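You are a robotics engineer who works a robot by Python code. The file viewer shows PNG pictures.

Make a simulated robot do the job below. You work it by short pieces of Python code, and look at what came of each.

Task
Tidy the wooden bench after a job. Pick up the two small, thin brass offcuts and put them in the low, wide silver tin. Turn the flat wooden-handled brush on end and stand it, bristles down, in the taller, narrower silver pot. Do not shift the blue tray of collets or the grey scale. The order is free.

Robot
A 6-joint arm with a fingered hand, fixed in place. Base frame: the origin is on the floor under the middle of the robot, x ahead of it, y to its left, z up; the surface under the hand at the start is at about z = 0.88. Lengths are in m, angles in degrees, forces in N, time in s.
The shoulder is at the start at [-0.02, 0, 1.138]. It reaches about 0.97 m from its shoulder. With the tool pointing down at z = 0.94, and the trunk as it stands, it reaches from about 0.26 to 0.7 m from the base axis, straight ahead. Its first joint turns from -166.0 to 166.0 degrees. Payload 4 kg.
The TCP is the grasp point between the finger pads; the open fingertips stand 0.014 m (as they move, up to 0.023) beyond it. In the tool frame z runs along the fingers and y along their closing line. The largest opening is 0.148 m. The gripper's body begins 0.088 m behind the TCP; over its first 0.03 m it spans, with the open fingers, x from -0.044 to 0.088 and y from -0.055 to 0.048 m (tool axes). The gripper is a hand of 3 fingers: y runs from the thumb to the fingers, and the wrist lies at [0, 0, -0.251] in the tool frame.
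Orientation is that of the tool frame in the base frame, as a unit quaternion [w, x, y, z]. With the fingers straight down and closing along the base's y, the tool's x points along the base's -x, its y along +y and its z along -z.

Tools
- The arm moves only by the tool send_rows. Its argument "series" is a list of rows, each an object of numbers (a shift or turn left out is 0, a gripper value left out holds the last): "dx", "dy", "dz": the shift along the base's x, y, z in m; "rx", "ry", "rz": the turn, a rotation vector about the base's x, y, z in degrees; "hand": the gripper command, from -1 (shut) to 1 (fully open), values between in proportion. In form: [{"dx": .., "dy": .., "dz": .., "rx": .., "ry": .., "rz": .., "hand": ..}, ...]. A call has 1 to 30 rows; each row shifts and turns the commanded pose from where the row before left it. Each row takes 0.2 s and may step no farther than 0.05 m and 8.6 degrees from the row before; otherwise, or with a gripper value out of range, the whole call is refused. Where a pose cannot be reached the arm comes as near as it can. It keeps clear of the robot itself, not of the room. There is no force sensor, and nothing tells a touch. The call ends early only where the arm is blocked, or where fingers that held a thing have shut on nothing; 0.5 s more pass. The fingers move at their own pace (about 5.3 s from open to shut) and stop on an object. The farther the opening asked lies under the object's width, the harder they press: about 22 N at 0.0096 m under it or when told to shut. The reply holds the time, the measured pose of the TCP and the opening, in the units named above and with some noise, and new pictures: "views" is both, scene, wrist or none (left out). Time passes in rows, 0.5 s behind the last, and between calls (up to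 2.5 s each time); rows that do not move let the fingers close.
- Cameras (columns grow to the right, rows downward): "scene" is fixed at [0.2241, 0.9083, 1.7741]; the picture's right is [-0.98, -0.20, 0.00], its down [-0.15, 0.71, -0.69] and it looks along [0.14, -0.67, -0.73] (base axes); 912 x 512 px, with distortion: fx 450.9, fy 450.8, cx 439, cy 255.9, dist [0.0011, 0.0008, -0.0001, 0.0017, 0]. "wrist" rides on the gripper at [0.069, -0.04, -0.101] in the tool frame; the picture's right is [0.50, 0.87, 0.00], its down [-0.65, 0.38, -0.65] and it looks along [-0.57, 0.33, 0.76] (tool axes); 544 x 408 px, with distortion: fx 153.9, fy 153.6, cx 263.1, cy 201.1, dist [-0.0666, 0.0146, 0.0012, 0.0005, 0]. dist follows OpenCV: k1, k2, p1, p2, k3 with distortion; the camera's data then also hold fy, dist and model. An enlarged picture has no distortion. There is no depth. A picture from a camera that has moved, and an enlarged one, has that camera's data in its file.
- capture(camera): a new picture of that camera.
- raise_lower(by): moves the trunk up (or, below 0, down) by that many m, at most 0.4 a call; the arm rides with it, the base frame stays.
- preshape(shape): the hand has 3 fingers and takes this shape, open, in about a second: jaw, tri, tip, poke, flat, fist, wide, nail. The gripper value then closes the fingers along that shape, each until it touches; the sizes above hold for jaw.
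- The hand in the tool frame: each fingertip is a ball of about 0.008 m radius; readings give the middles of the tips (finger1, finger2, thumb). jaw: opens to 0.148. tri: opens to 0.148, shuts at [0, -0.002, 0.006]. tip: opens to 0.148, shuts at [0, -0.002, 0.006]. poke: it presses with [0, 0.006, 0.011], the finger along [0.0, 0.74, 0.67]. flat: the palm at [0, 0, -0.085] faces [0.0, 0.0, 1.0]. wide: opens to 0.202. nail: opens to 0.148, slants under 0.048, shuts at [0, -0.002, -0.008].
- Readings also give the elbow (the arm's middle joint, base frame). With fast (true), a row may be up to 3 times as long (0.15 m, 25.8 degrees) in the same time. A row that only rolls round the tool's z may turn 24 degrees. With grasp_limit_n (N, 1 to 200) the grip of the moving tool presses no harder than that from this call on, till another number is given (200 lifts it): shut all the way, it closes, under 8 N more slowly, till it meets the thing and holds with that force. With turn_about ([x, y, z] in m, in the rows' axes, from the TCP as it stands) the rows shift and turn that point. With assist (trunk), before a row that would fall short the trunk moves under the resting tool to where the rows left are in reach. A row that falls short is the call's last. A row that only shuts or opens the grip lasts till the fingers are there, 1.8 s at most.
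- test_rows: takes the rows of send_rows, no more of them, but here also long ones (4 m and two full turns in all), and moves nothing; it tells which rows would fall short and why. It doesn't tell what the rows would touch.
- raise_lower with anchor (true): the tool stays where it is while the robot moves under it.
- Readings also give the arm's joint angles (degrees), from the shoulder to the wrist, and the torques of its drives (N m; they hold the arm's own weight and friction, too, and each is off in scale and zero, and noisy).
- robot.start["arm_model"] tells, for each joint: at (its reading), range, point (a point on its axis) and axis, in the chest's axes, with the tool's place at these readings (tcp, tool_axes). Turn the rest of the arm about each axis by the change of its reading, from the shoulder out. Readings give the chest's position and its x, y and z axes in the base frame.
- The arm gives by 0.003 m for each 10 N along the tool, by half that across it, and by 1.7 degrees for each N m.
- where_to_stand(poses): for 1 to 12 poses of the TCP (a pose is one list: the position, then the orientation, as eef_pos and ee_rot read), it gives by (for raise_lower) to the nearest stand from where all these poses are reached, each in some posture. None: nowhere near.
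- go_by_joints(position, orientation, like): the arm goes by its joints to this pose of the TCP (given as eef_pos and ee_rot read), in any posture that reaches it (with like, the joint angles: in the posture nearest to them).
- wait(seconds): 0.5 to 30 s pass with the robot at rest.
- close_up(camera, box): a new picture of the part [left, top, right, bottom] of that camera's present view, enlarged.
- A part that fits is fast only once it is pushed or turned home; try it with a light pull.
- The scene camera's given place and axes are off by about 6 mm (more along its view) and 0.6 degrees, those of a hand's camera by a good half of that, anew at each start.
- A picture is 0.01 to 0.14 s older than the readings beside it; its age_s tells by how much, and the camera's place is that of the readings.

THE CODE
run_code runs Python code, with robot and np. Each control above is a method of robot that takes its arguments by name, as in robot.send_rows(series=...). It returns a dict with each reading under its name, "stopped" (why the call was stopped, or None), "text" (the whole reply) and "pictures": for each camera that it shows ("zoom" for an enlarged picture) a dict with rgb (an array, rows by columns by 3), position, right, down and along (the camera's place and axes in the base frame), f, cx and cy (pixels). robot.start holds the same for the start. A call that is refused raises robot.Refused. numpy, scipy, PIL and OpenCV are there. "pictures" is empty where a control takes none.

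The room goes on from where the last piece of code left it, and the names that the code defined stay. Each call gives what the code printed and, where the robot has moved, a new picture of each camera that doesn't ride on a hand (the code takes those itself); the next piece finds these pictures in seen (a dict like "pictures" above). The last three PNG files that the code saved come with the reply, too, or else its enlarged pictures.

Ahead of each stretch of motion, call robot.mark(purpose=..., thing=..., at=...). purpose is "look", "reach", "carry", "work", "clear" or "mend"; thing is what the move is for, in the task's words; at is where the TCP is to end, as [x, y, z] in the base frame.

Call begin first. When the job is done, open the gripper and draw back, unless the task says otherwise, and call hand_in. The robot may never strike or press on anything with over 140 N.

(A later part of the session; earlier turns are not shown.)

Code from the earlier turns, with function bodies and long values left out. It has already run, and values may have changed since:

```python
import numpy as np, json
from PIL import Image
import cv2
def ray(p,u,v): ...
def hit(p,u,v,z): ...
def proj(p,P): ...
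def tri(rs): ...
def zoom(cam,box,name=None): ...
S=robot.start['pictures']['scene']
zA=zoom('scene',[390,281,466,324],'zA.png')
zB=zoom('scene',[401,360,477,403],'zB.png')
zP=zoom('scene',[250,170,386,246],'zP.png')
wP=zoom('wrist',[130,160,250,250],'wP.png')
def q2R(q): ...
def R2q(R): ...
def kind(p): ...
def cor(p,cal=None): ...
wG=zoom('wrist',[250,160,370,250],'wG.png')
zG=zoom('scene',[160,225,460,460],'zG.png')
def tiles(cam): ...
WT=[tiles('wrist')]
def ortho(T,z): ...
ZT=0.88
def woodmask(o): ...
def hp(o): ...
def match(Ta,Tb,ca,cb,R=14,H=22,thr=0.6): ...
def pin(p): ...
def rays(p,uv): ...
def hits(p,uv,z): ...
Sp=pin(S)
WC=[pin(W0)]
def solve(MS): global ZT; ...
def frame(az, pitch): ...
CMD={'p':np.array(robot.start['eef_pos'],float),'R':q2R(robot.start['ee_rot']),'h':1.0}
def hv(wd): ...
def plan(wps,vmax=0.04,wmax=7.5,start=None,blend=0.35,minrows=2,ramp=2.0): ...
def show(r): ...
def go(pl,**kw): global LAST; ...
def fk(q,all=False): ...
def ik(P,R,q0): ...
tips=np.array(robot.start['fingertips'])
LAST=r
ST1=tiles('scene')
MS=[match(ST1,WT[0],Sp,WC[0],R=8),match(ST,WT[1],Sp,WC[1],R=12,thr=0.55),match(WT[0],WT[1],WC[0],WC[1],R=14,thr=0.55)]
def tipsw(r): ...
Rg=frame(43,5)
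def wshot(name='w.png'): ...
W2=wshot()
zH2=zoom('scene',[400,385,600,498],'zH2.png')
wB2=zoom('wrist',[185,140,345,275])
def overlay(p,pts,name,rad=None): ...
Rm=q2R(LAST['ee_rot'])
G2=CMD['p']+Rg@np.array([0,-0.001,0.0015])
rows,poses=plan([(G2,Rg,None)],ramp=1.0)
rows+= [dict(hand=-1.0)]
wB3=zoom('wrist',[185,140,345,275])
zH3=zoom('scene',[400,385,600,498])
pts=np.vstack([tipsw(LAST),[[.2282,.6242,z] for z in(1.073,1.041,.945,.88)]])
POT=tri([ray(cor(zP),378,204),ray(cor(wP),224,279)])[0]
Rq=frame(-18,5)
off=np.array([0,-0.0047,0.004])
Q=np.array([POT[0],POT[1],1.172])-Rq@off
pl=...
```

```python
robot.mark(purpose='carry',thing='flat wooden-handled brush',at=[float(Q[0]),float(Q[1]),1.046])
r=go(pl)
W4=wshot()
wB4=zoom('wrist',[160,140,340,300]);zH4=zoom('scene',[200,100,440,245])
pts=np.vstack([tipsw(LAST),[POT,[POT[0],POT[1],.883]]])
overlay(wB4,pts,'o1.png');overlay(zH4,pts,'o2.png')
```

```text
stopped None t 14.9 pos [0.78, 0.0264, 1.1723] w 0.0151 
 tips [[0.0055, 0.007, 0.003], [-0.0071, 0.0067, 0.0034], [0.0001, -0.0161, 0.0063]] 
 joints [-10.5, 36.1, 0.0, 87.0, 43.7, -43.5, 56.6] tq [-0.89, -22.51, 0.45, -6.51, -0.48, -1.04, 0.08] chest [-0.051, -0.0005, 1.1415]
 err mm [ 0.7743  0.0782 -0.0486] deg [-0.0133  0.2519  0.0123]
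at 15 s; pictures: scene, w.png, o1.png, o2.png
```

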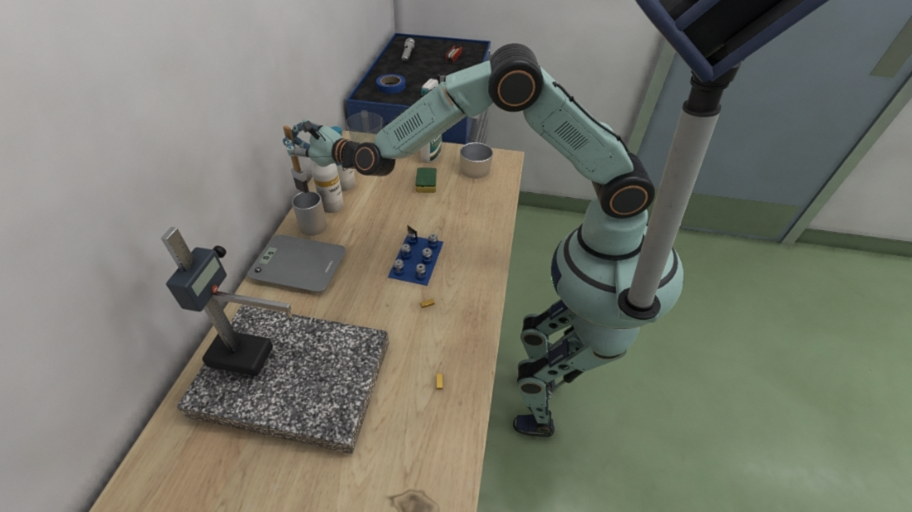

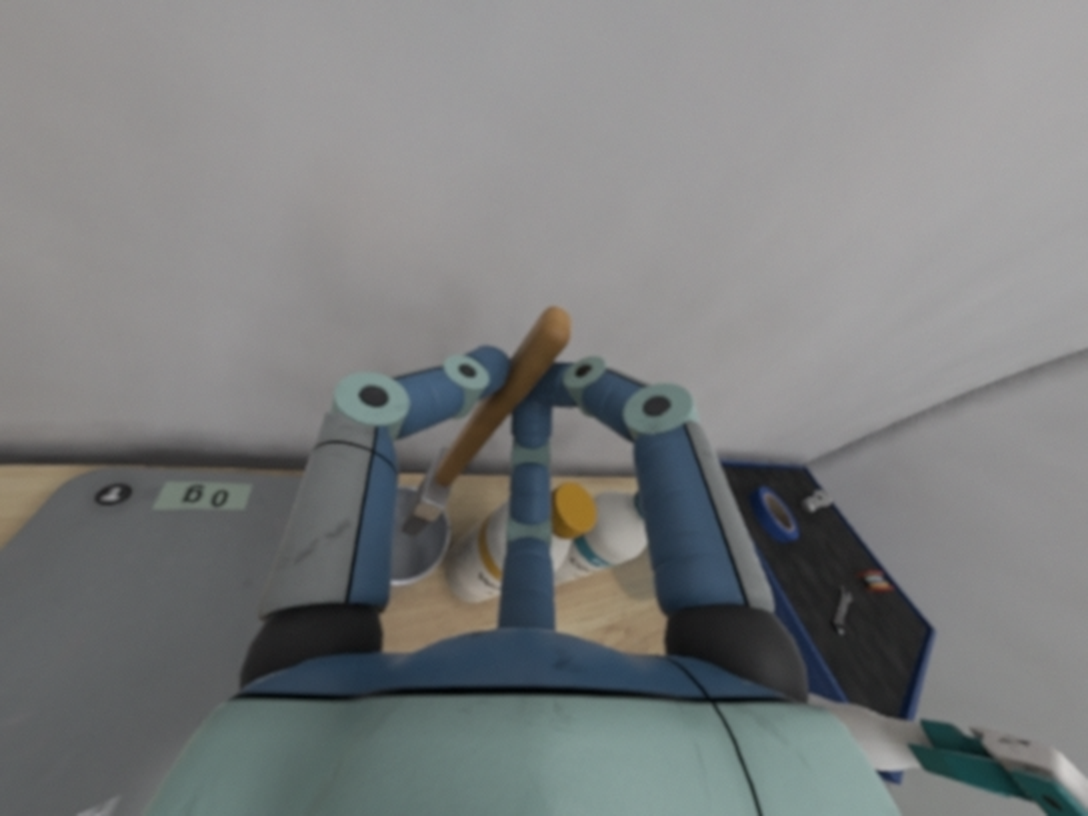

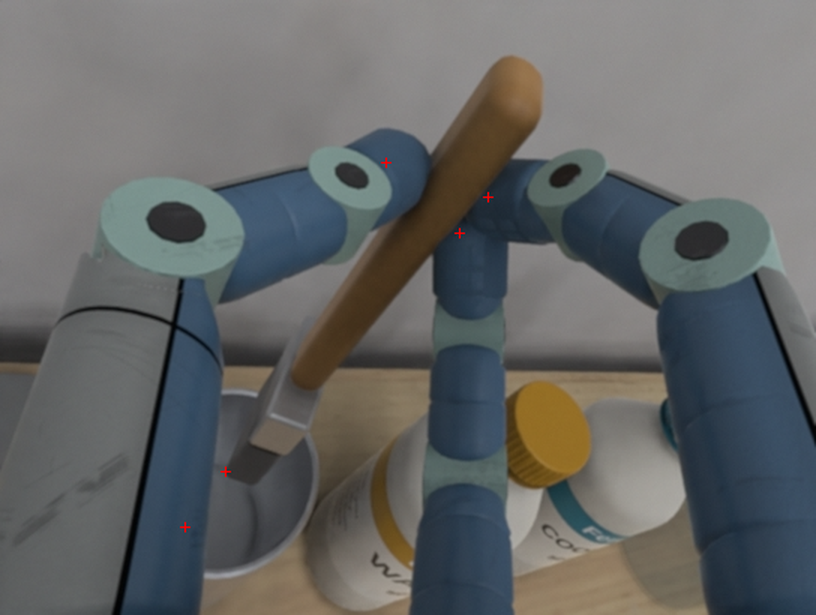

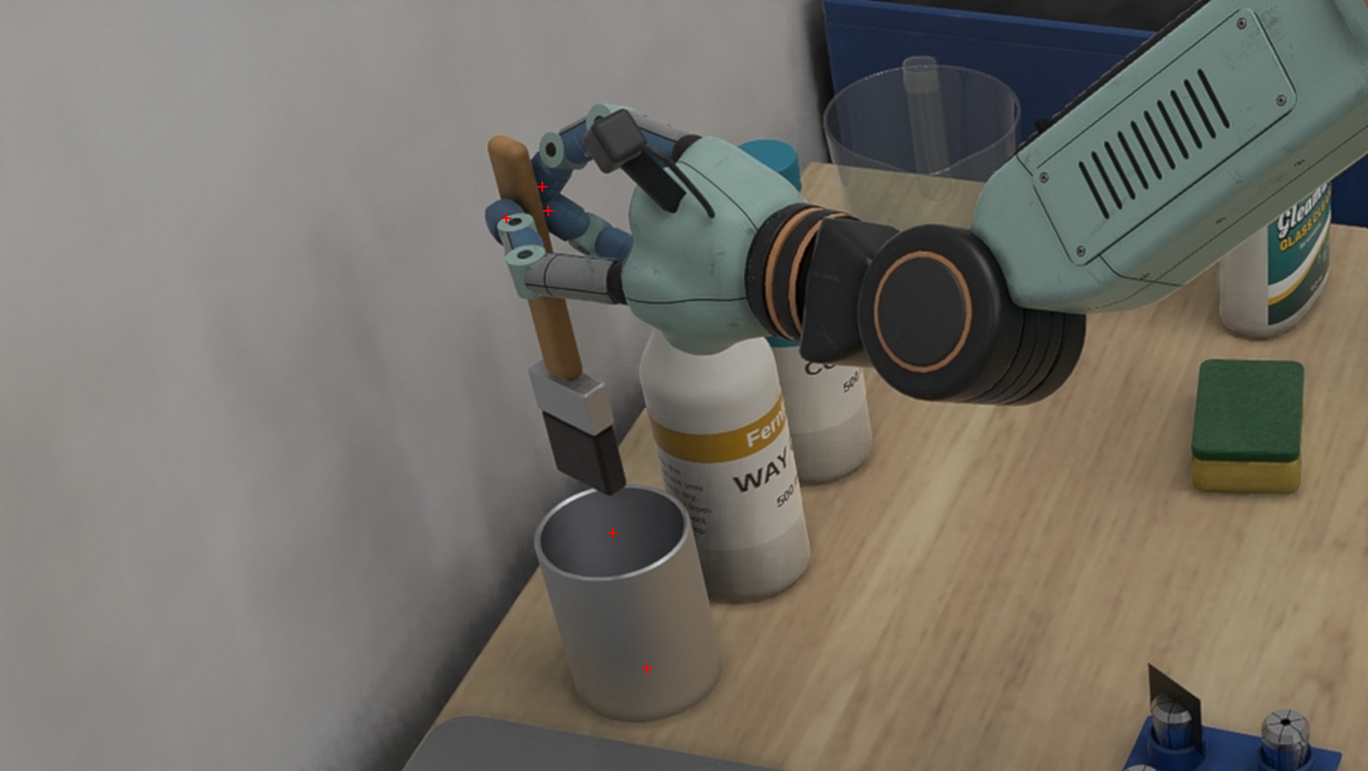

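```python
def T2(a,pa,b,pb,s=1.5): return tri([ray(cor(a),pa[0]/s,pa[1]/s),ray(cor(b),pb[0]/s,pb[1]/s)])
print('top',T2(zH4,(507,143),wB4,(515,88)))
print('bristle near +y',T2(zH4,(610,495),wB4,(226,476)))
print('bristle near -y',T2(zH4,(627,485),wB4,(253,486)))
print('ferr top near +y',T2(zH4,(586,397),wB4,(270,414)))
print('ferr top near -y',T2(zH4,(605,384),wB4,(307,431)))
print('ferr top far +y',T2(zH4,(529,369),wB4,(305,318)))
print('cap',tri([ray(cor(S),321,150),ray(cor(wB4),553/1.5,428/1.5)]))
a=np.linspace(0,2*np.pi,25)[:-1]
ring=np.stack([POT[0]+.04*np.cos(a),POT[1]+.04*np.sin(a),0*a+POT[2]],1)
ring2=np.stack([POT[0]+.037*np.cos(a),POT[1]+.037*np.sin(a),0*a+.884],1)
wB5=zoom('wrist',[170,225,270,300]);overlay(wB5,np.vstack([ring,ring2]),'o1.png')
```

```text
top (array([0.7899, 0.0241, 1.2009]), [0.0005991224288456638, 0.0005991224288455175])
bristle near +y (array([0.7741, 0.0368, 1.0104]), [0.001230546561524866, 0.0012305465615249254])
bristle near -y (array([0.7695, 0.0266, 1.0099]), [0.0010804276725632893, 0.001080427672563334])
ferr top near +y (array([0.7741, 0.0371, 1.0715]), [0.0005701724078667767, 0.0005701724078666922])
ferr top near -y (array([0.7682, 0.026 , 1.0725]), [0.0010050667981065557, 0.0010050667981064973])
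ferr top far +y (array([0.8093, 0.024 , 1.0734]), [0.0009958288201138616, 0.0009958288201138137])
cap (array([ 0.7615, -0.0701,  1.0811]), [0.0005153513252851433, 0.0005153513252853206])
at 15 s; pictures: o1.png
```

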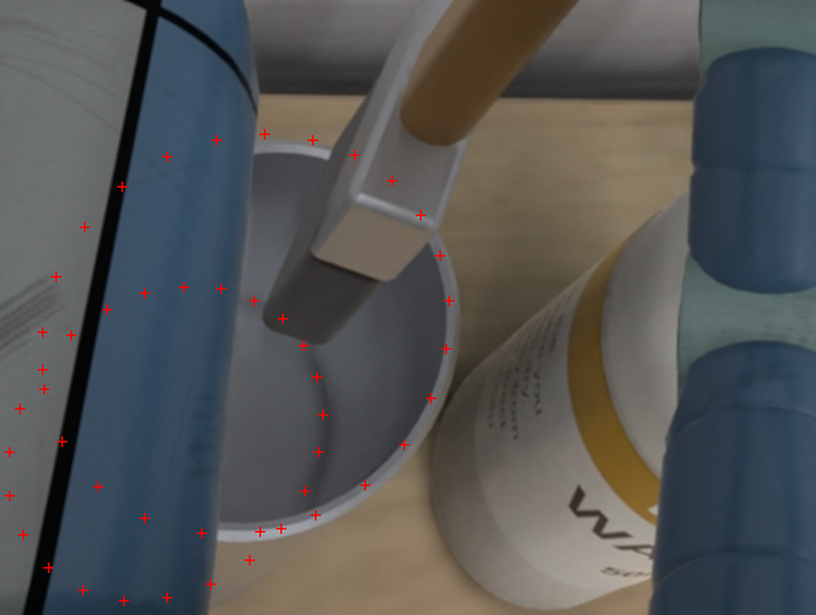

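```python
Q1=CMD['p']+np.array([-0.0055,0.003,0]);Q2=Q1.copy();Q1[2]=1.145;Q2[2]=1.045
pl=plan([(Q1,Rq,None,0.016),(Q2+[0,0,0.012],Rq,None,0.018),(Q2,Rq,None,0.005)])
print(len(pl[0]),robot.test_rows(series=pl[0])['text'])
robot.mark(purpose='carry',thing='flat wooden-handled brush',at=[float(x) for x in Q2])
r=go(pl)
wB6=zoom('wrist',[160,140,340,300]);zH6=zoom('scene',[200,100,440,245])
pts=tipsw(LAST)
overlay(wB6,pts,'o1.png');overlay(zH6,pts,'o2.png')
```

```text
12 every row is in reach
fingertips at the last pose, as now bent (base frame): [[0.775, 0.022, 1.051], [0.774, 0.023, 1.038], [0.785, 0.043, 1.044]]
stopped None t 17.6 pos [0.7754, 0.0308, 1.0446] w 0.0151 
 tips [[0.0055, 0.007, 0.003], [-0.0071, 0.0067, 0.0034], [0.0001, -0.0161, 0.0063]] 
 joints [-10.8, 48.5, 0.0, 87.8, 36.4, -53.8, 67.8] tq [-0.63, -22.97, 0.3, -6.09, -0.34, -0.95, 0.03] chest [-0.051, -0.0004, 1.1415]
 err mm [ 1.6743  1.4782 -0.4   ] deg [-0.0063  0.2509  0.1722]
at 18 s; pictures: scene, o1.png, o2.png
```

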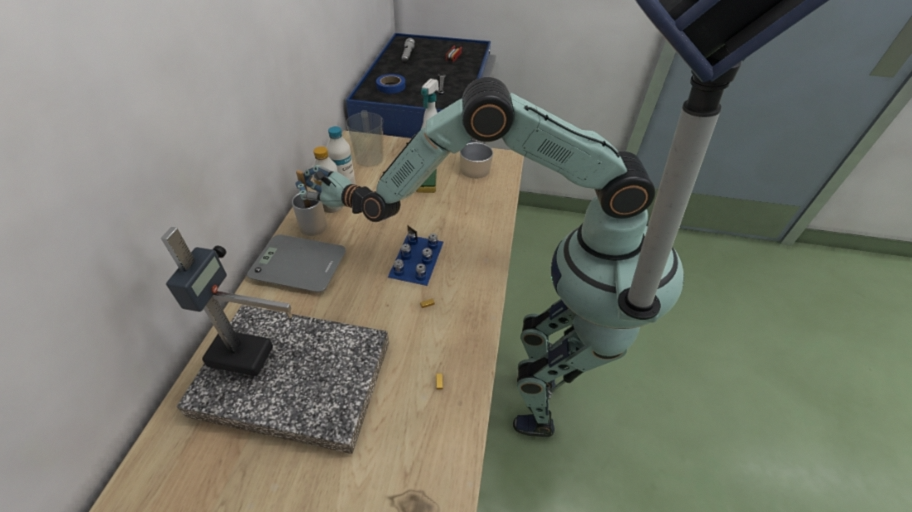

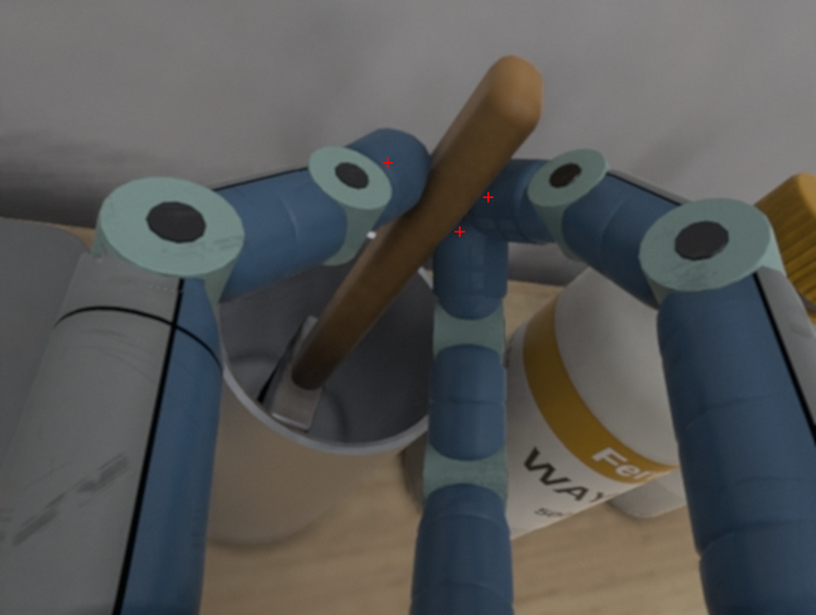

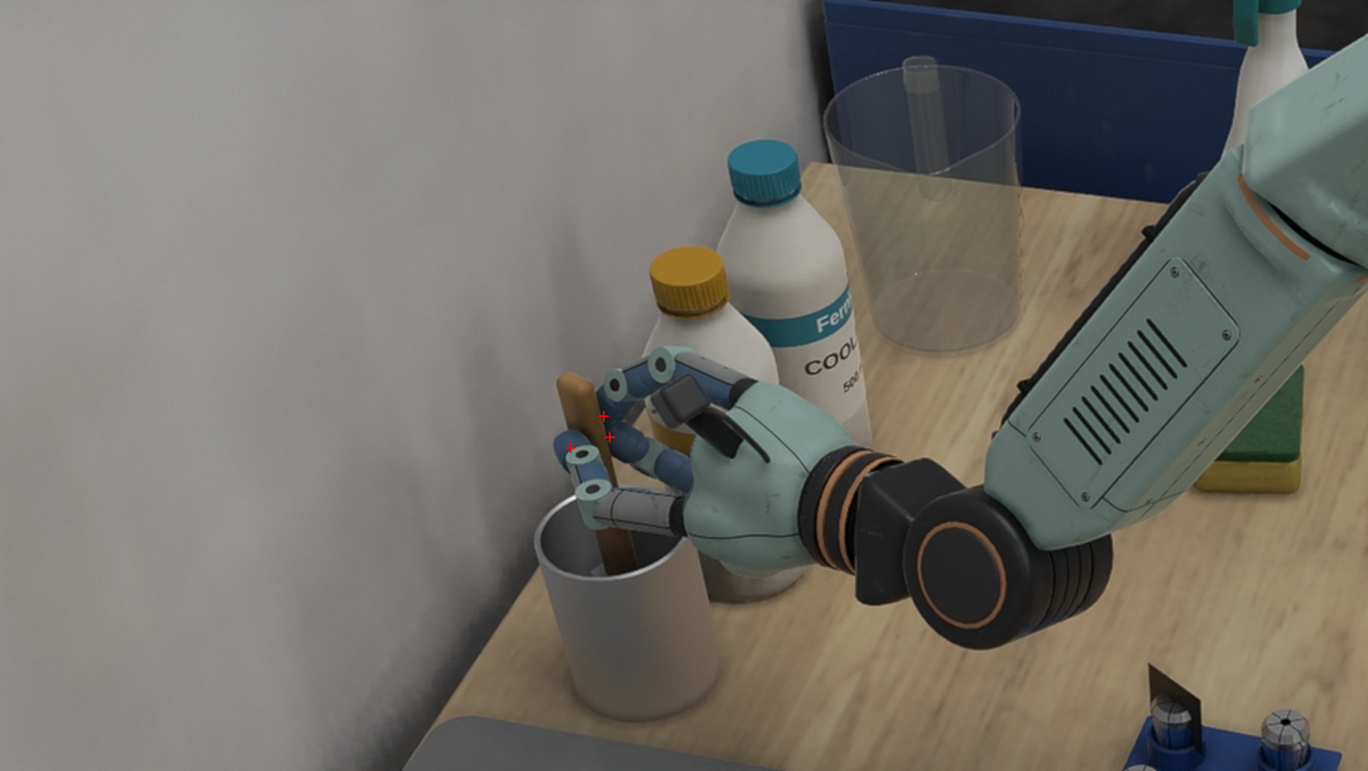

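```python
back=CMD['p']+np.array([0,0,-0.001])-Rq[:,2]*0.05
out=np.array([0.655,0.10,1.10])
robot.mark(purpose='clear',thing='flat wooden-handled brush',at=[float(x) for x in out])
st=dict(CMD);st['p']=CMD['p']+[0,0,-0.001];st['h']=hv(0.05)
rows,poses=plan([(back,Rq,None,0.016),(out,frame(-8,10),None,0.03)],start=st)
rows=[dict(dz=-0.001),dict(hand=hv(0.05))]+rows
print(robot.test_rows(series=rows)['text'])
r=go((rows,poses))
zH7=zoom('scene',[200,130,440,275],'o2.png');W7=wshot()
```

```text
every row is in reach
fingertips at the last pose, as now bent (base frame): [[0.658, 0.093, 1.106], [0.656, 0.093, 1.093], [0.664, 0.116, 1.099]]
stopped None t 21.0 pos [0.6536, 0.1015, 1.1006] w 0.0511 
 tips [[0.0286, 0.0158, 0.0052], [-0.0274, 0.0172, 0.0051], [0.0002, -0.0329, 0.0057]] 
 joints [-17.6, 28.5, 0.0, 114.9, 32.0, -54.4, 72.4] tq [-0.7, -18.62, 0.27, -5.31, -0.22, -1.04, -0.03] chest [-0.0511, -0.0005, 1.1415]
 err mm [-1.4  1.5  0.6] deg [-0.1535 -0.0709 -0.2051]
at 21 s; pictures: scene, o2.png, w.png
```

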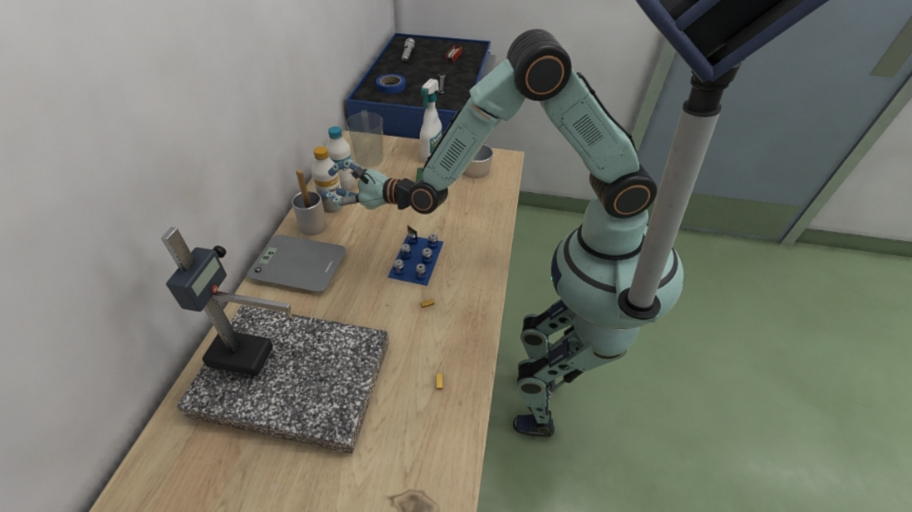

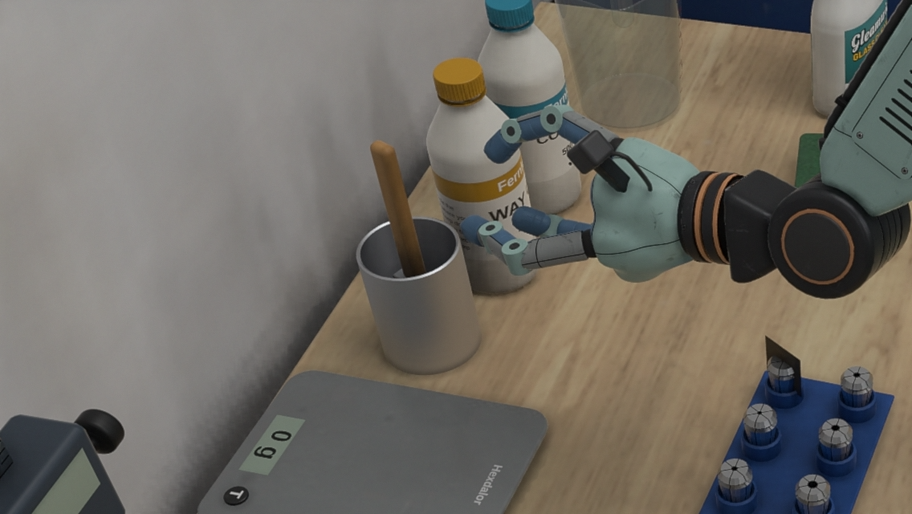

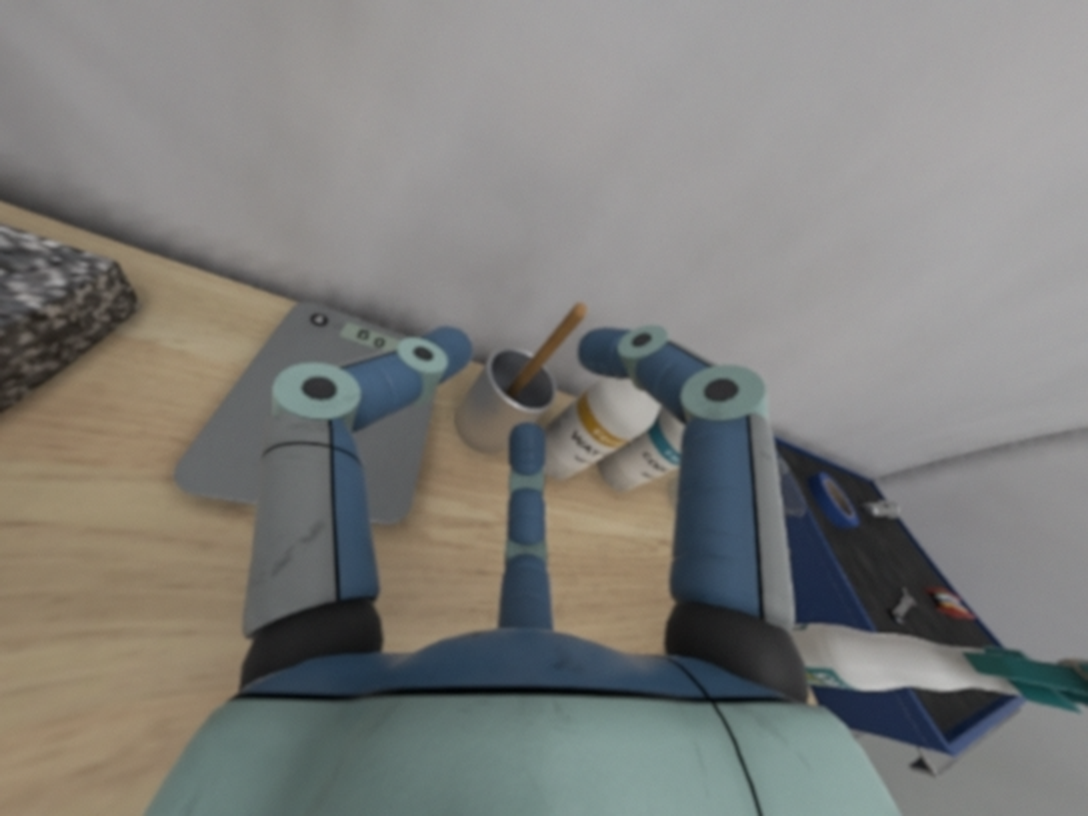

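```python
WT.append(tiles('wrist'));WC.append(pin(W7))
MS.append(match(ST1,WT[2],Sp,WC[2],R=8,thr=0.55));MS.append(match(WT[0],WT[2],WC[0],WC[2],R=8,thr=0.55));solve(MS)
OFF={}
for n,z,pts in [('A',zA,[(363,251),(513,207),(535,252),(385,297)]),('B',zB,[(420,160),(495,157),(501,324),(427,326)])]:
    P=np.array([hit(cor(z),u,v,ZT+0.009) for u,v in pts])
    d=(P[0]-P[1]+P[3]-P[2]) if n=='A' else (P[3]-P[0]+P[2]-P[1])
    OFF[n]=(P.mean(0),np.degrees(np.arctan2(d[1],d[0])));print(n,OFF[n])
print('granite',tri([ray(cor(zG),627,232),ray(cor(wG),368,96)]))
RB=frame(OFF['B'][1],90);preB=np.array([*OFF['B'][0][:2],1.0])
qa=np.array(LAST['joint angles']);qb,e=ik(preB,RB,[-54,25,0,95,0,60,40]);print(qb,e)
for s in np.linspace(0,1,11):
    P,R,pts=fk(qa*(1-s)+qb*s,True);T=P+tips@R.T
    print(round(s,1),P,'low tip',T[T[:,2].argmin()],'scriber',np.linalg.norm(T-[.58,.5,1.12],axis=1).min().round(3))
```

```text
n [214, 61, 19, 39, 22] x [-0.0084  0.0024 -0.0116  0.0095  0.009  -0.0047  0.0009 -0.002   0.0009
 -0.0044  0.0006 -0.0022  0.8802] 
sd [0.001  0.0008 0.0008 0.0006 0.0007 0.0007 0.0004 0.0003 0.0006 0.0005
 0.0005 0.0004 0.0008] med 0.10749529483855547
A (array([0.3905, 0.2404, 0.8892]), np.float64(32.67060459717073))
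B (array([0.3185, 0.4439, 0.8892]), np.float64(103.62399032880622))
granite (array([0.454 , 0.3676, 0.9245]), [0.0005478201315471174, 0.000547820131546934])
[-53.9  32.5   0.   88.2  -6.7  55.5  43.9] 0.0
0.0 [0.6546 0.1005 1.0997] low tip [0.6429 0.0612 1.0292] scriber 0.333
0.1 [0.6519 0.1749 1.0756] low tip [0.6387 0.1307 1.0083] scriber 0.259
0.2 [0.6354 0.2454 1.0535] low tip [0.6231 0.195  0.9906] scriber 0.195
0.3 [0.607  0.3085 1.0338] low tip [0.5981 0.2514 0.9762] scriber 0.154
0.4 [0.5695 0.3615 1.0167] low tip [0.5664 0.2982 0.9653] scriber 0.15
0.5 [0.5259 0.4028 1.0027] low tip [0.531  0.3346 0.9582] scriber 0.102
0.6 [0.4796 0.4318 0.9922] low tip [0.4944 0.3606 0.9552] scriber 0.1
0.7 [0.4335 0.4488 0.986 ] low tip [0.459  0.377  0.9568] scriber 0.138
0.8 [0.3903 0.4551 0.9847] low tip [0.4266 0.3852 0.9634] scriber 0.186
0.9 [0.3516 0.4526 0.989 ] low tip [0.3983 0.3871 0.9754] scriber 0.232
1.0 [0.3184 0.4436 0.9994] low tip [0.2389 0.4233 0.993 ] scriber 0.268
at 21 s; pictures: 196_zoom.png, 197_zoom.png, 198_zoom.png
```

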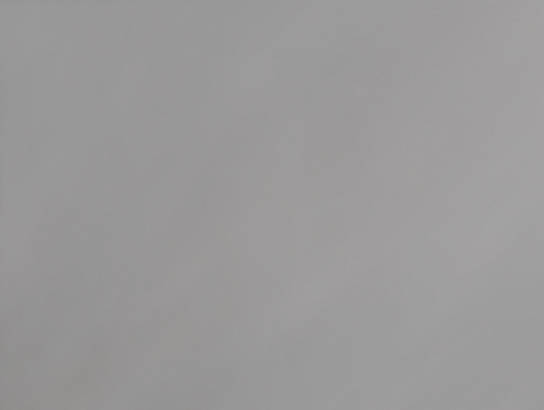

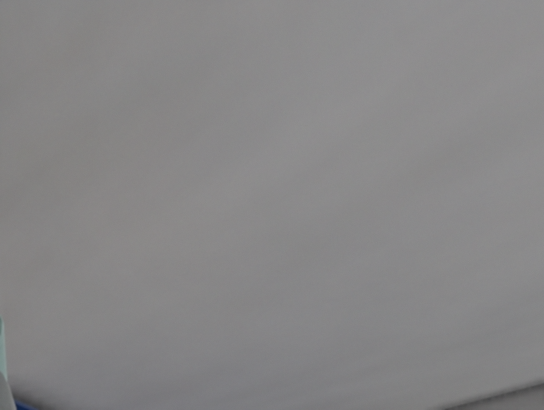

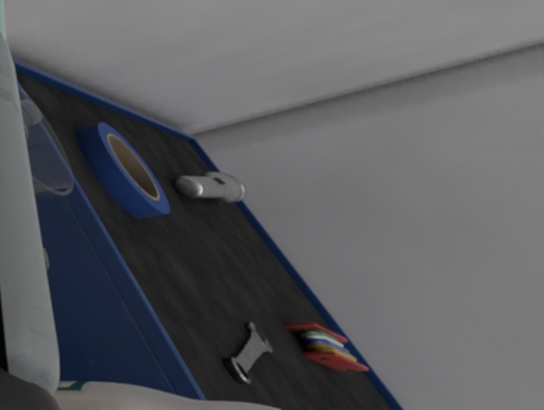

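```python
RA=frame(OFF['A'][1],90);preA=np.array([*OFF['A'][0][:2],1.02])+RA@np.array([0,0.003,0])
qb,e=ik(preA,RA,[-32,25,0,95,0,60,90]);print(qb,e)
body=np.vstack([tips,[[.09,-.05,-.1],[.0,-.055,-.1],[-.045,.03,-.1]]])
for s in np.linspace(0,1,11):
    P,R,pts=fk(qa*(1-s)+qb*s,True);T=P+body@R.T
    print(round(s,1),P,'low',T[T[:,2].argmin()],'scriber',np.linalg.norm(T-[.58,.5,1.12],axis=1).min().round(3))
```

```text
[-31.1  18.3   0.  105.9  -4.6  50.1  91.2] 0.0
0.0 [0.6546 0.1005 1.0997] low [0.6429 0.0612 1.0292] scriber 0.332
0.1 [0.6502 0.1435 1.0801] low [0.6343 0.1054 1.0098] scriber 0.288
0.2 [0.6372 0.1831 1.0618] low [0.6165 0.1445 0.993 ] scriber 0.248
0.3 [0.6167 0.2174 1.0451] low [0.5911 0.1767 0.9792] scriber 0.215
0.4 [0.5899 0.2448 1.0305] low [0.5598 0.2005 0.9689] scriber 0.195
0.5 [0.5586 0.2641 1.0184] low [0.5247 0.215  0.9628] scriber 0.191
0.6 [0.5246 0.2747 1.0096] low [0.4878 0.2202 0.9613] scriber 0.194
0.7 [0.4895 0.2766 1.0048] low [0.4509 0.2166 0.9652] scriber 0.188
0.8 [0.4549 0.2703 1.0044] low [0.4156 0.2051 0.975 ] scriber 0.192
0.9 [0.422  0.2568 1.0093] low [0.3832 0.1874 0.9911] scriber 0.204
1.0 [0.3919 0.2375 1.02  ] low [0.3468 0.306  1.0136] scriber 0.221
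at 21 s; pictures: none, as the robot has not moved
```

```python
robot.mark(purpose='reach',thing='brass offcut by the tray',at=[float(preA[0]),float(preA[1]),0.885])
r=robot.go_by_joints(position=[float(x) for x in preA],orientation=R2q(RA),like=[float(x) for x in qb])
CMD['p'],CMD['R']=preA,RA;show(r)
r=robot.preshape(shape='nail');LAST=r;CMD['h']=1.0;show(r);print(r['text'])
W8=wshot()
uv=proj(cor(W8),OFF['A'][0])[0];print(uv)
wA8=zoom('wrist',[uv[0]-45,uv[1]-34,uv[0]+45,uv[1]+34]);overlay(wA8,[OFF['A'][0]],'o1.png')
```

```text
stopped None t 23.5 pos [0.3909, 0.238, 1.0206] w 0.0511 
 tips [[0.0286, 0.0158, 0.0052], [-0.0274, 0.0172, 0.0051], [0.0002, -0.0329, 0.0057]] 
 joints [-31.2, 18.1, 0.0, 106.2, -4.7, 49.7, 91.1] tq [-1.17, -15.9, 1.06, -6.09, -0.01, -0.05, -0.05] chest [-0.051, -0.0003, 1.1415]
 err mm [-1.268   0.1261  0.6   ] deg [-0.0455 -0.2522  0.212 ]
stopped None t 24.4 pos [0.3913, 0.2378, 1.0205] w 0.139 
 tips [[0.0692, 0.0416, 0.0066], [-0.0705, 0.0412, 0.0057], [-0.0002, -0.0792, 0.0078]] 
 joints [-31.1, 18.2, 0.0, 106.1, -4.6, 49.8, 91.1] tq [-1.4, -16.05, 0.44, -5.93, -0.01, -0.18, 0.01] chest [-0.051, -0.0004, 1.1415]
 err mm [-0.868  -0.0739  0.5   ] deg [ 0.0322 -0.11    0.102 ]
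t: 24.4
eef_pos: [0.3913, 0.2378, 1.0205]
ee_rot: [0.0, 0.959, 0.282, 0.001]
gripper_width: 0.139
shape: nail
fingertips: [[0.0692, 0.0416, 0.0066], [-0.0705, 0.0412, 0.0057], [-0.0002, -0.0792, 0.0078]]
joint angles: [-31.1, 18.2, 0.0, 106.1, -4.6, 49.8, 91.1]
joint torques: [-1.4, -16.05, 0.44, -5.93, -0.01, -0.18, 0.01]
elbow: [0.1502, 0.0814, 1.465]
trunk travel left (down, up): [-0.287, 0.03]
chest position: [-0.051, -0.0004, 1.1415]
chest axes: [[0.993, 0.0, -0.1184], [0.0, 1.0, 0.0], [0.1184, 0.0, 0.993]]
[260.606  139.2909]
at 25 s; pictures: scene, w.png, o1.png
```

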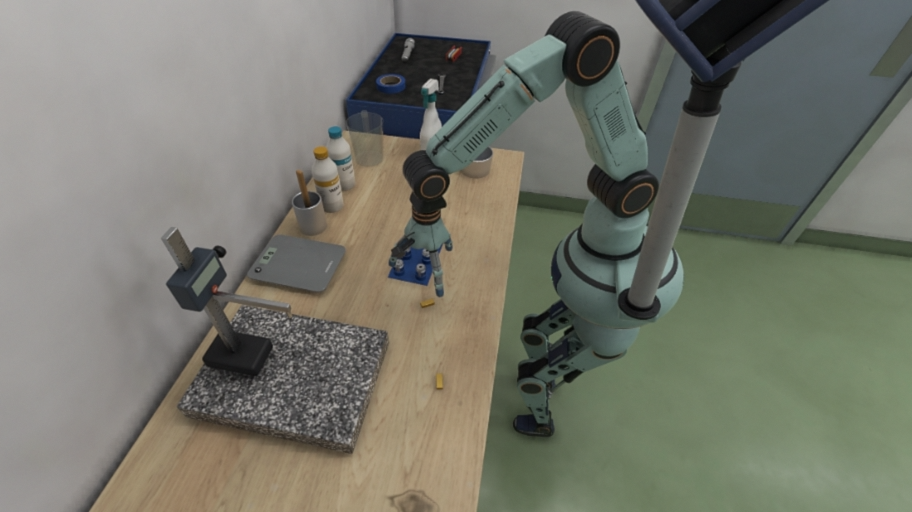

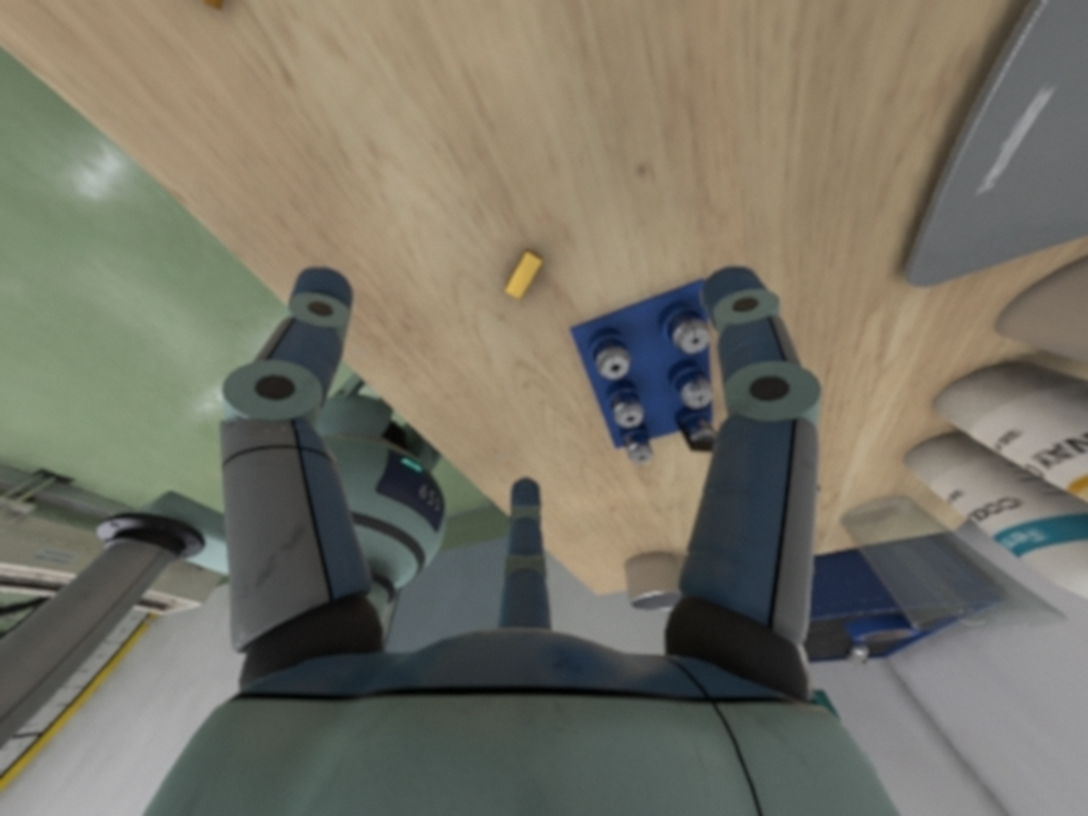

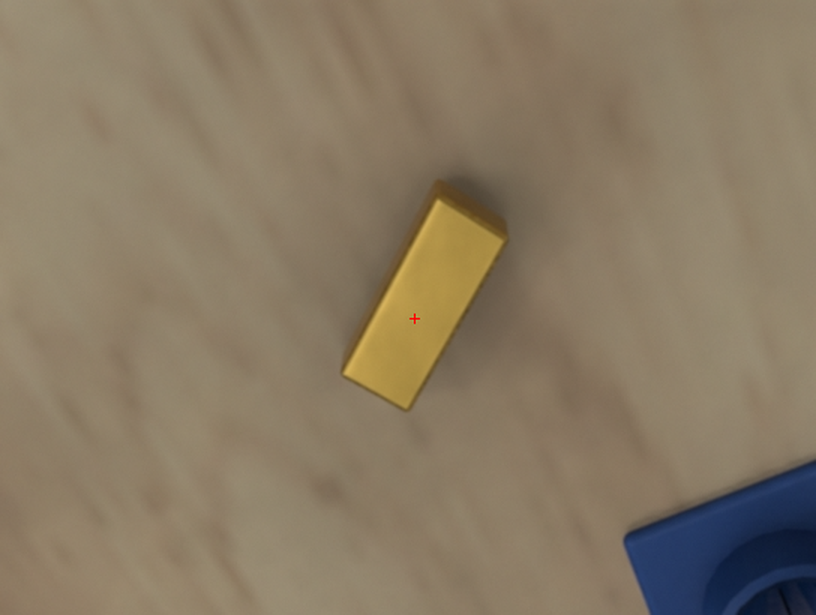

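```python
WT.append(tiles('wrist'));WC.append(pin(W8))
MS.append(match(ST1,WT[3],Sp,WC[3],R=8,thr=0.6)[::2]);MS.append(match(WT[0],WT[3],WC[0],WC[3],R=8,thr=0.6)[::2]);solve(MS)
cs=[(363,251),(513,207),(535,252),(385,297)];cw=[(509,238),(409,412),(341,375),(437,194)]
P=np.array([tri([ray(cor(zA),*a),ray(cor(wA8),b[0]/1.5,b[1]/1.5)])[0] for a,b in zip(cs,cw)]);print(P,P.mean(0))
PA=P.mean(0)
tgt=np.array([PA[0],PA[1],0.915])+RA@np.array([0,0.004,0])
rows,poses=plan([(tgt,RA,None,0.009)])
for x in rows:x['hand']=hv(0.032)
poses[-1]=(tgt,RA,hv(0.032))
r=go((rows,poses))
wA9=zoom('wrist',[195,125,335,230]);overlay(wA9,np.vstack([tipsw(r),PA]),'o1.png',0.008)
zA9=zoom('scene',[360,245,500,324]);overlay(zA9,np.vstack([tipsw(r),PA]),'o2.png',0.008)
```

```text
n [214, 61, 19, 39, 22, 97, 43] x [-0.0089  0.0033 -0.0114  0.0096  0.0085 -0.0046  0.0006 -0.0025  0.0025
 -0.0049  0.0001 -0.0026  0.8787] 
sd [0.0007 0.0006 0.0007 0.0005 0.0006 0.0004 0.0002 0.0002 0.0001 0.0003
 0.0004 0.0002 0.0003] med 0.1594150486692314
[[0.4094 0.2441 0.8876]
 [0.3812 0.2255 0.887 ]
 [0.3739 0.2372 0.8881]
 [0.402  0.2555 0.8884]] [0.3916 0.2406 0.8878]
stopped None t 27.6 pos [0.3922, 0.2367, 0.9158] w 0.0322 
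 tips [[0.0207, 0.0112, -0.0071], [-0.0215, 0.0119, -0.0085], [0.0, -0.024, -0.0076]] 
 joints [-30.2, 28.7, 0.0, 109.8, -5.9, 35.7, 92.0] tq [-1.45, -18.17, 0.57, -4.65, -0.02, -0.16, -0.05] chest [-0.051, -0.0004, 1.1415]
 err mm [-1.5795 -0.4931  0.8   ] deg [ 0.0322 -0.11    0.102 ]
at 28 s; pictures: scene, o1.png, o2.png
```

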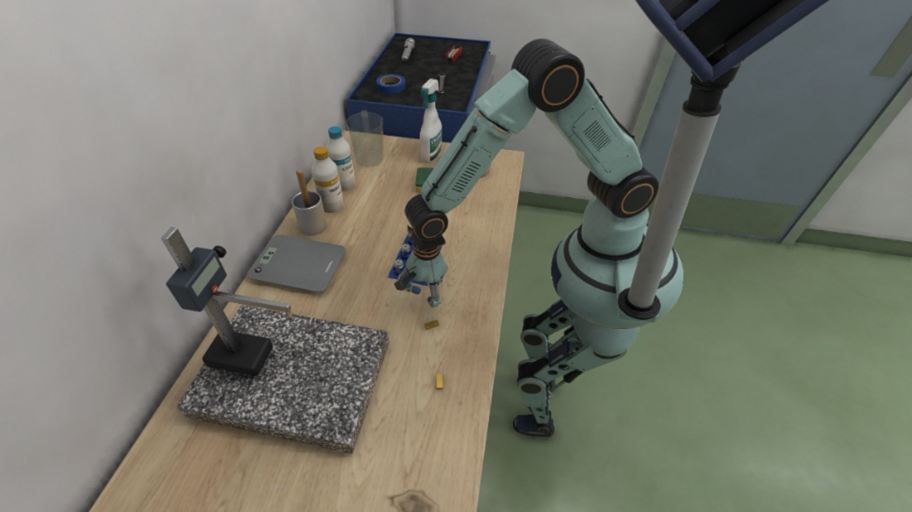

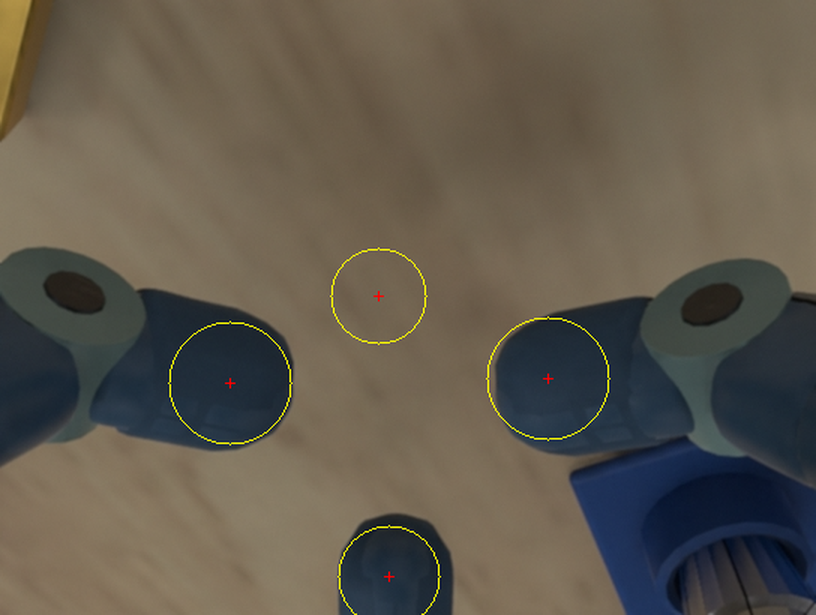

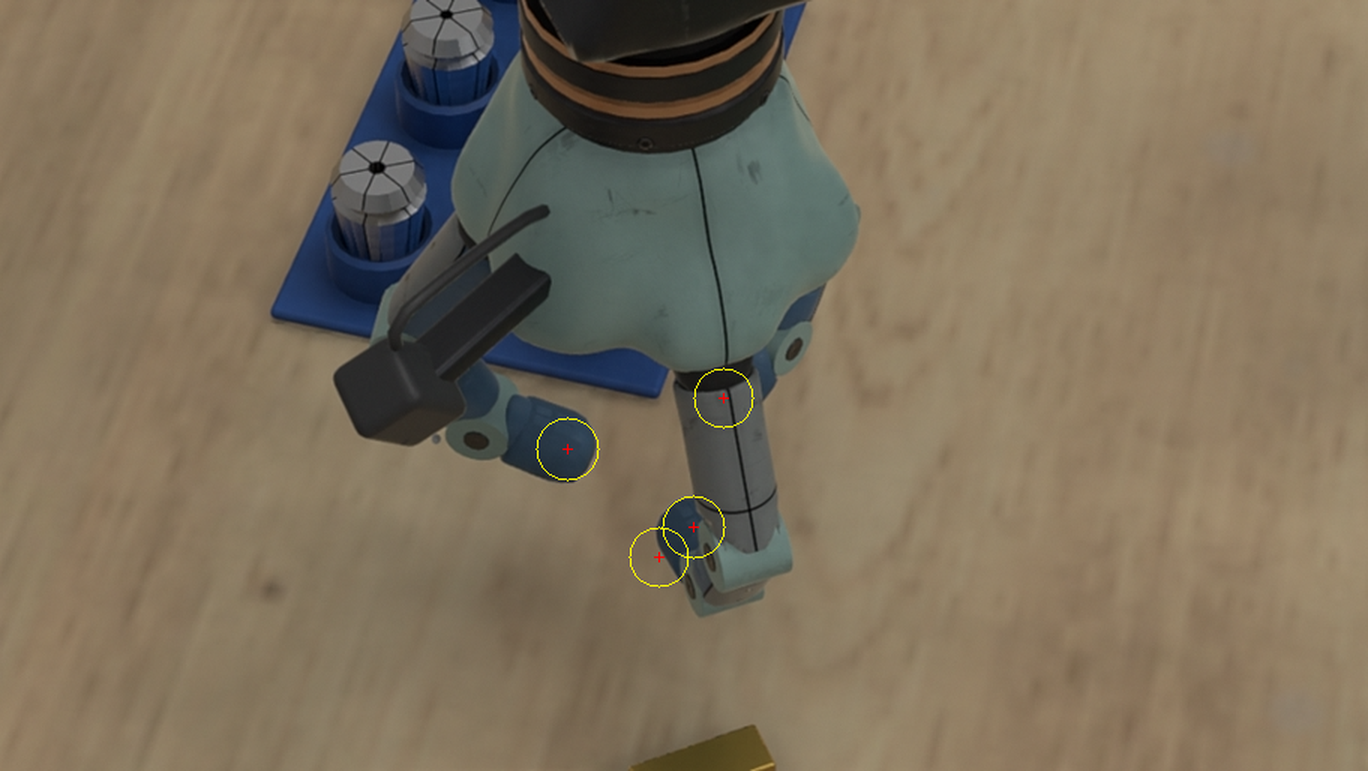

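```python
zA10=zoom('scene',[394,303,470,346],'o2.png')
W10=wshot()
c=hit(cor(S),432,324,0.888);print(c)
uv=proj(cor(W10),c)[0];print(uv)
wA10=zoom('wrist',[uv[0]-55,uv[1]-41,uv[0]+55,uv[1]+41]);overlay(wA10,[c],'o1.png')
```

```text
[0.3663 0.3032 0.888 ]
[192.8369 125.7508]
at 28 s; pictures: o2.png, w.png, o1.png
```

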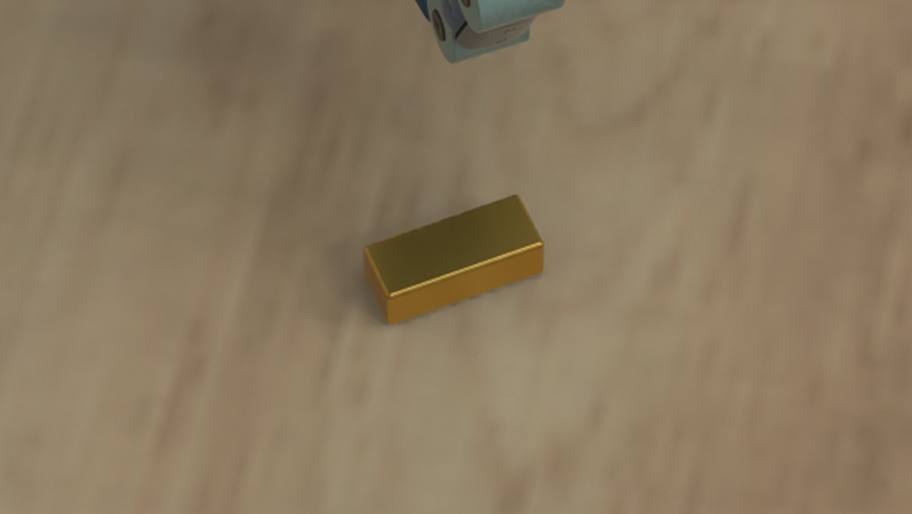

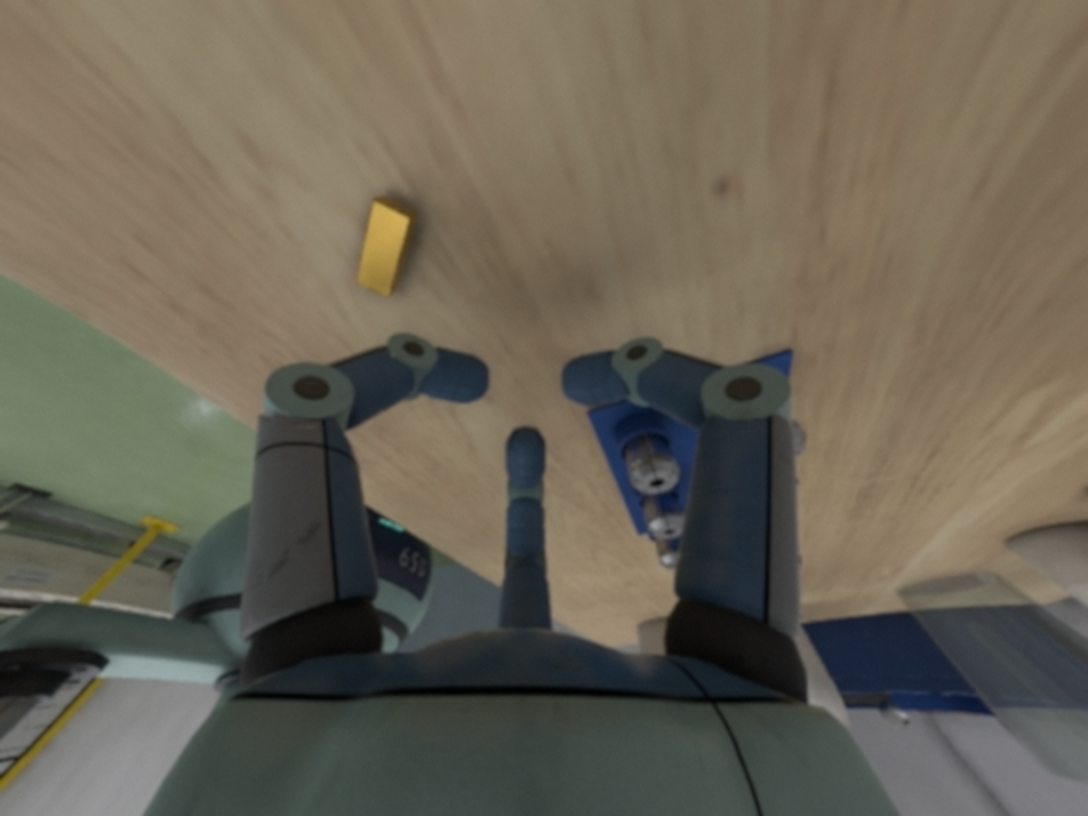

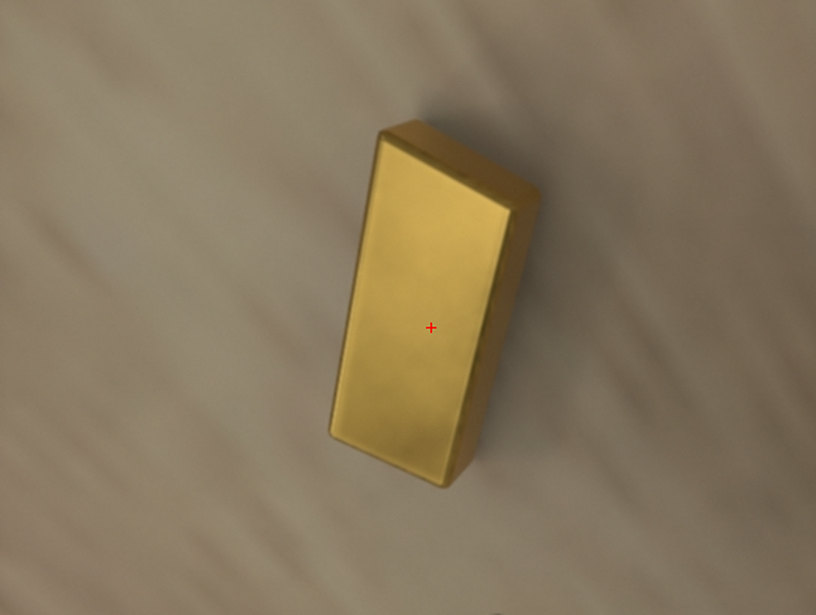

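```python
WT.append(tiles('wrist'));WC.append(pin(W10))
MS.append(match(ST1,WT[4],Sp,WC[4],R=8,thr=0.6)[::2]);MS.append(match(WT[3],WT[4],WC[3],WC[4],R=8,thr=0.6)[::2]);solve(MS)
cs=[(364,247),(518,194),(544,242),(390,296)];cw=[(516,208),(447,490),(328,436),(379,129)]
TT=[tri([ray(cor(zA10),*a),ray(cor(wA10),b[0]/1.5,b[1]/1.5)]) for a,b in zip(cs,cw)];P=np.array([t[0] for t in TT]);print(P,P.mean(0),[t[1][0] for t in TT],np.linalg.norm(P-np.roll(P,1,0),axis=1))
d=P[0]-P[1]+P[3]-P[2];azA=np.degrees(np.arctan2(d[1],d[0]));print(azA);PA=P.mean(0)
print('bottom',tri([ray(cor(zA10),388,325),ray(cor(wA10),417/1.5,118/1.5)]))
wf=zoom('wrist',[190,160,330,265],'o1.png')
```

```text
n [214, 61, 19, 39, 22, 97, 43, 71, 40] x [-0.0063  0.0038 -0.0061  0.0106  0.0061 -0.0044  0.0008 -0.0019  0.0029
 -0.0049  0.0012 -0.0037  0.8807] 
sd [0.0007 0.0006 0.0005 0.0005 0.0005 0.0004 0.0001 0.0001 0.0001 0.0003
 0.0003 0.0002 0.0002] med 0.25499229386698186
[[0.384  0.3069 0.8918]
 [0.3569 0.2882 0.8919]
 [0.3494 0.299  0.8923]
 [0.3765 0.3177 0.8921]] [0.3667 0.3029 0.892 ] [0.00035214787988559773, 3.791637028251912e-05, 0.00012047785807883602, 7.494784799735553e-06] [0.0131 0.0329 0.0131 0.0329]
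34.66379385031842
bottom (array([0.3768, 0.3177, 0.8823]), [0.0003078629978964467, 0.0003078629978965829])
at 28 s; pictures: o1.png
```

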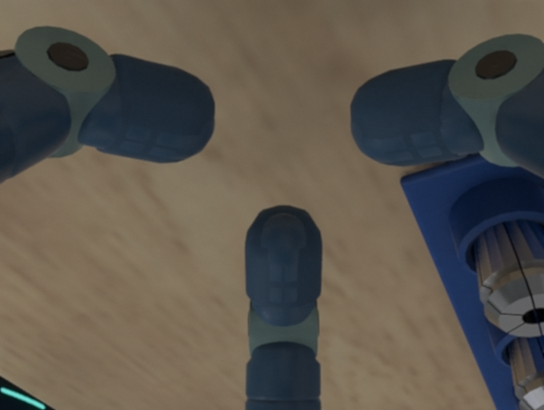

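```python
RA=frame(azA,90);g=np.array([PA[0],PA[1],0.881])+RA@np.array([0,0.0055,0])+[0.0008,0,0]
robot.mark(purpose='reach',thing='brass offcut by the tray',at=[float(x) for x in g])
pl=plan([(np.r_[g[:2],0.906],RA,None,0.018),(g,RA,None,0.006)],ramp=1.5)
r=go(pl)
wA9=zoom('wrist',[195,135,335,240]);overlay(wA9,np.vstack([tipsw(r),PA]),'o1.png')
zA9=zoom('scene',[365,275,505,354]);overlay(zA9,np.vstack([tipsw(r),PA]),'o2.png')
print((PA-r['eef_pos'])@q2R(r['ee_rot']))
```

```text
stopped None t 29.9 pos [0.3706, 0.2985, 0.8815] w 0.0322 
 tips [[0.0198, 0.0123, -0.0078], [-0.0215, 0.0119, -0.0085], [0.0, -0.024, -0.0076]] 
 joints [-37.4, 34.7, 0.0, 106.6, -7.3, 33.4, 98.6] tq [-1.65, -19.03, 0.06, -4.07, 0.04, -0.16, 0.0] chest [-0.0509, -0.0004, 1.1415]
 err mm [-0.0204  0.0756  0.5   ] deg [0.1094 0.0342 0.0306]
[-0.0007 -0.0059 -0.0105]
at 30 s; pictures: scene, o1.png, o2.png
```

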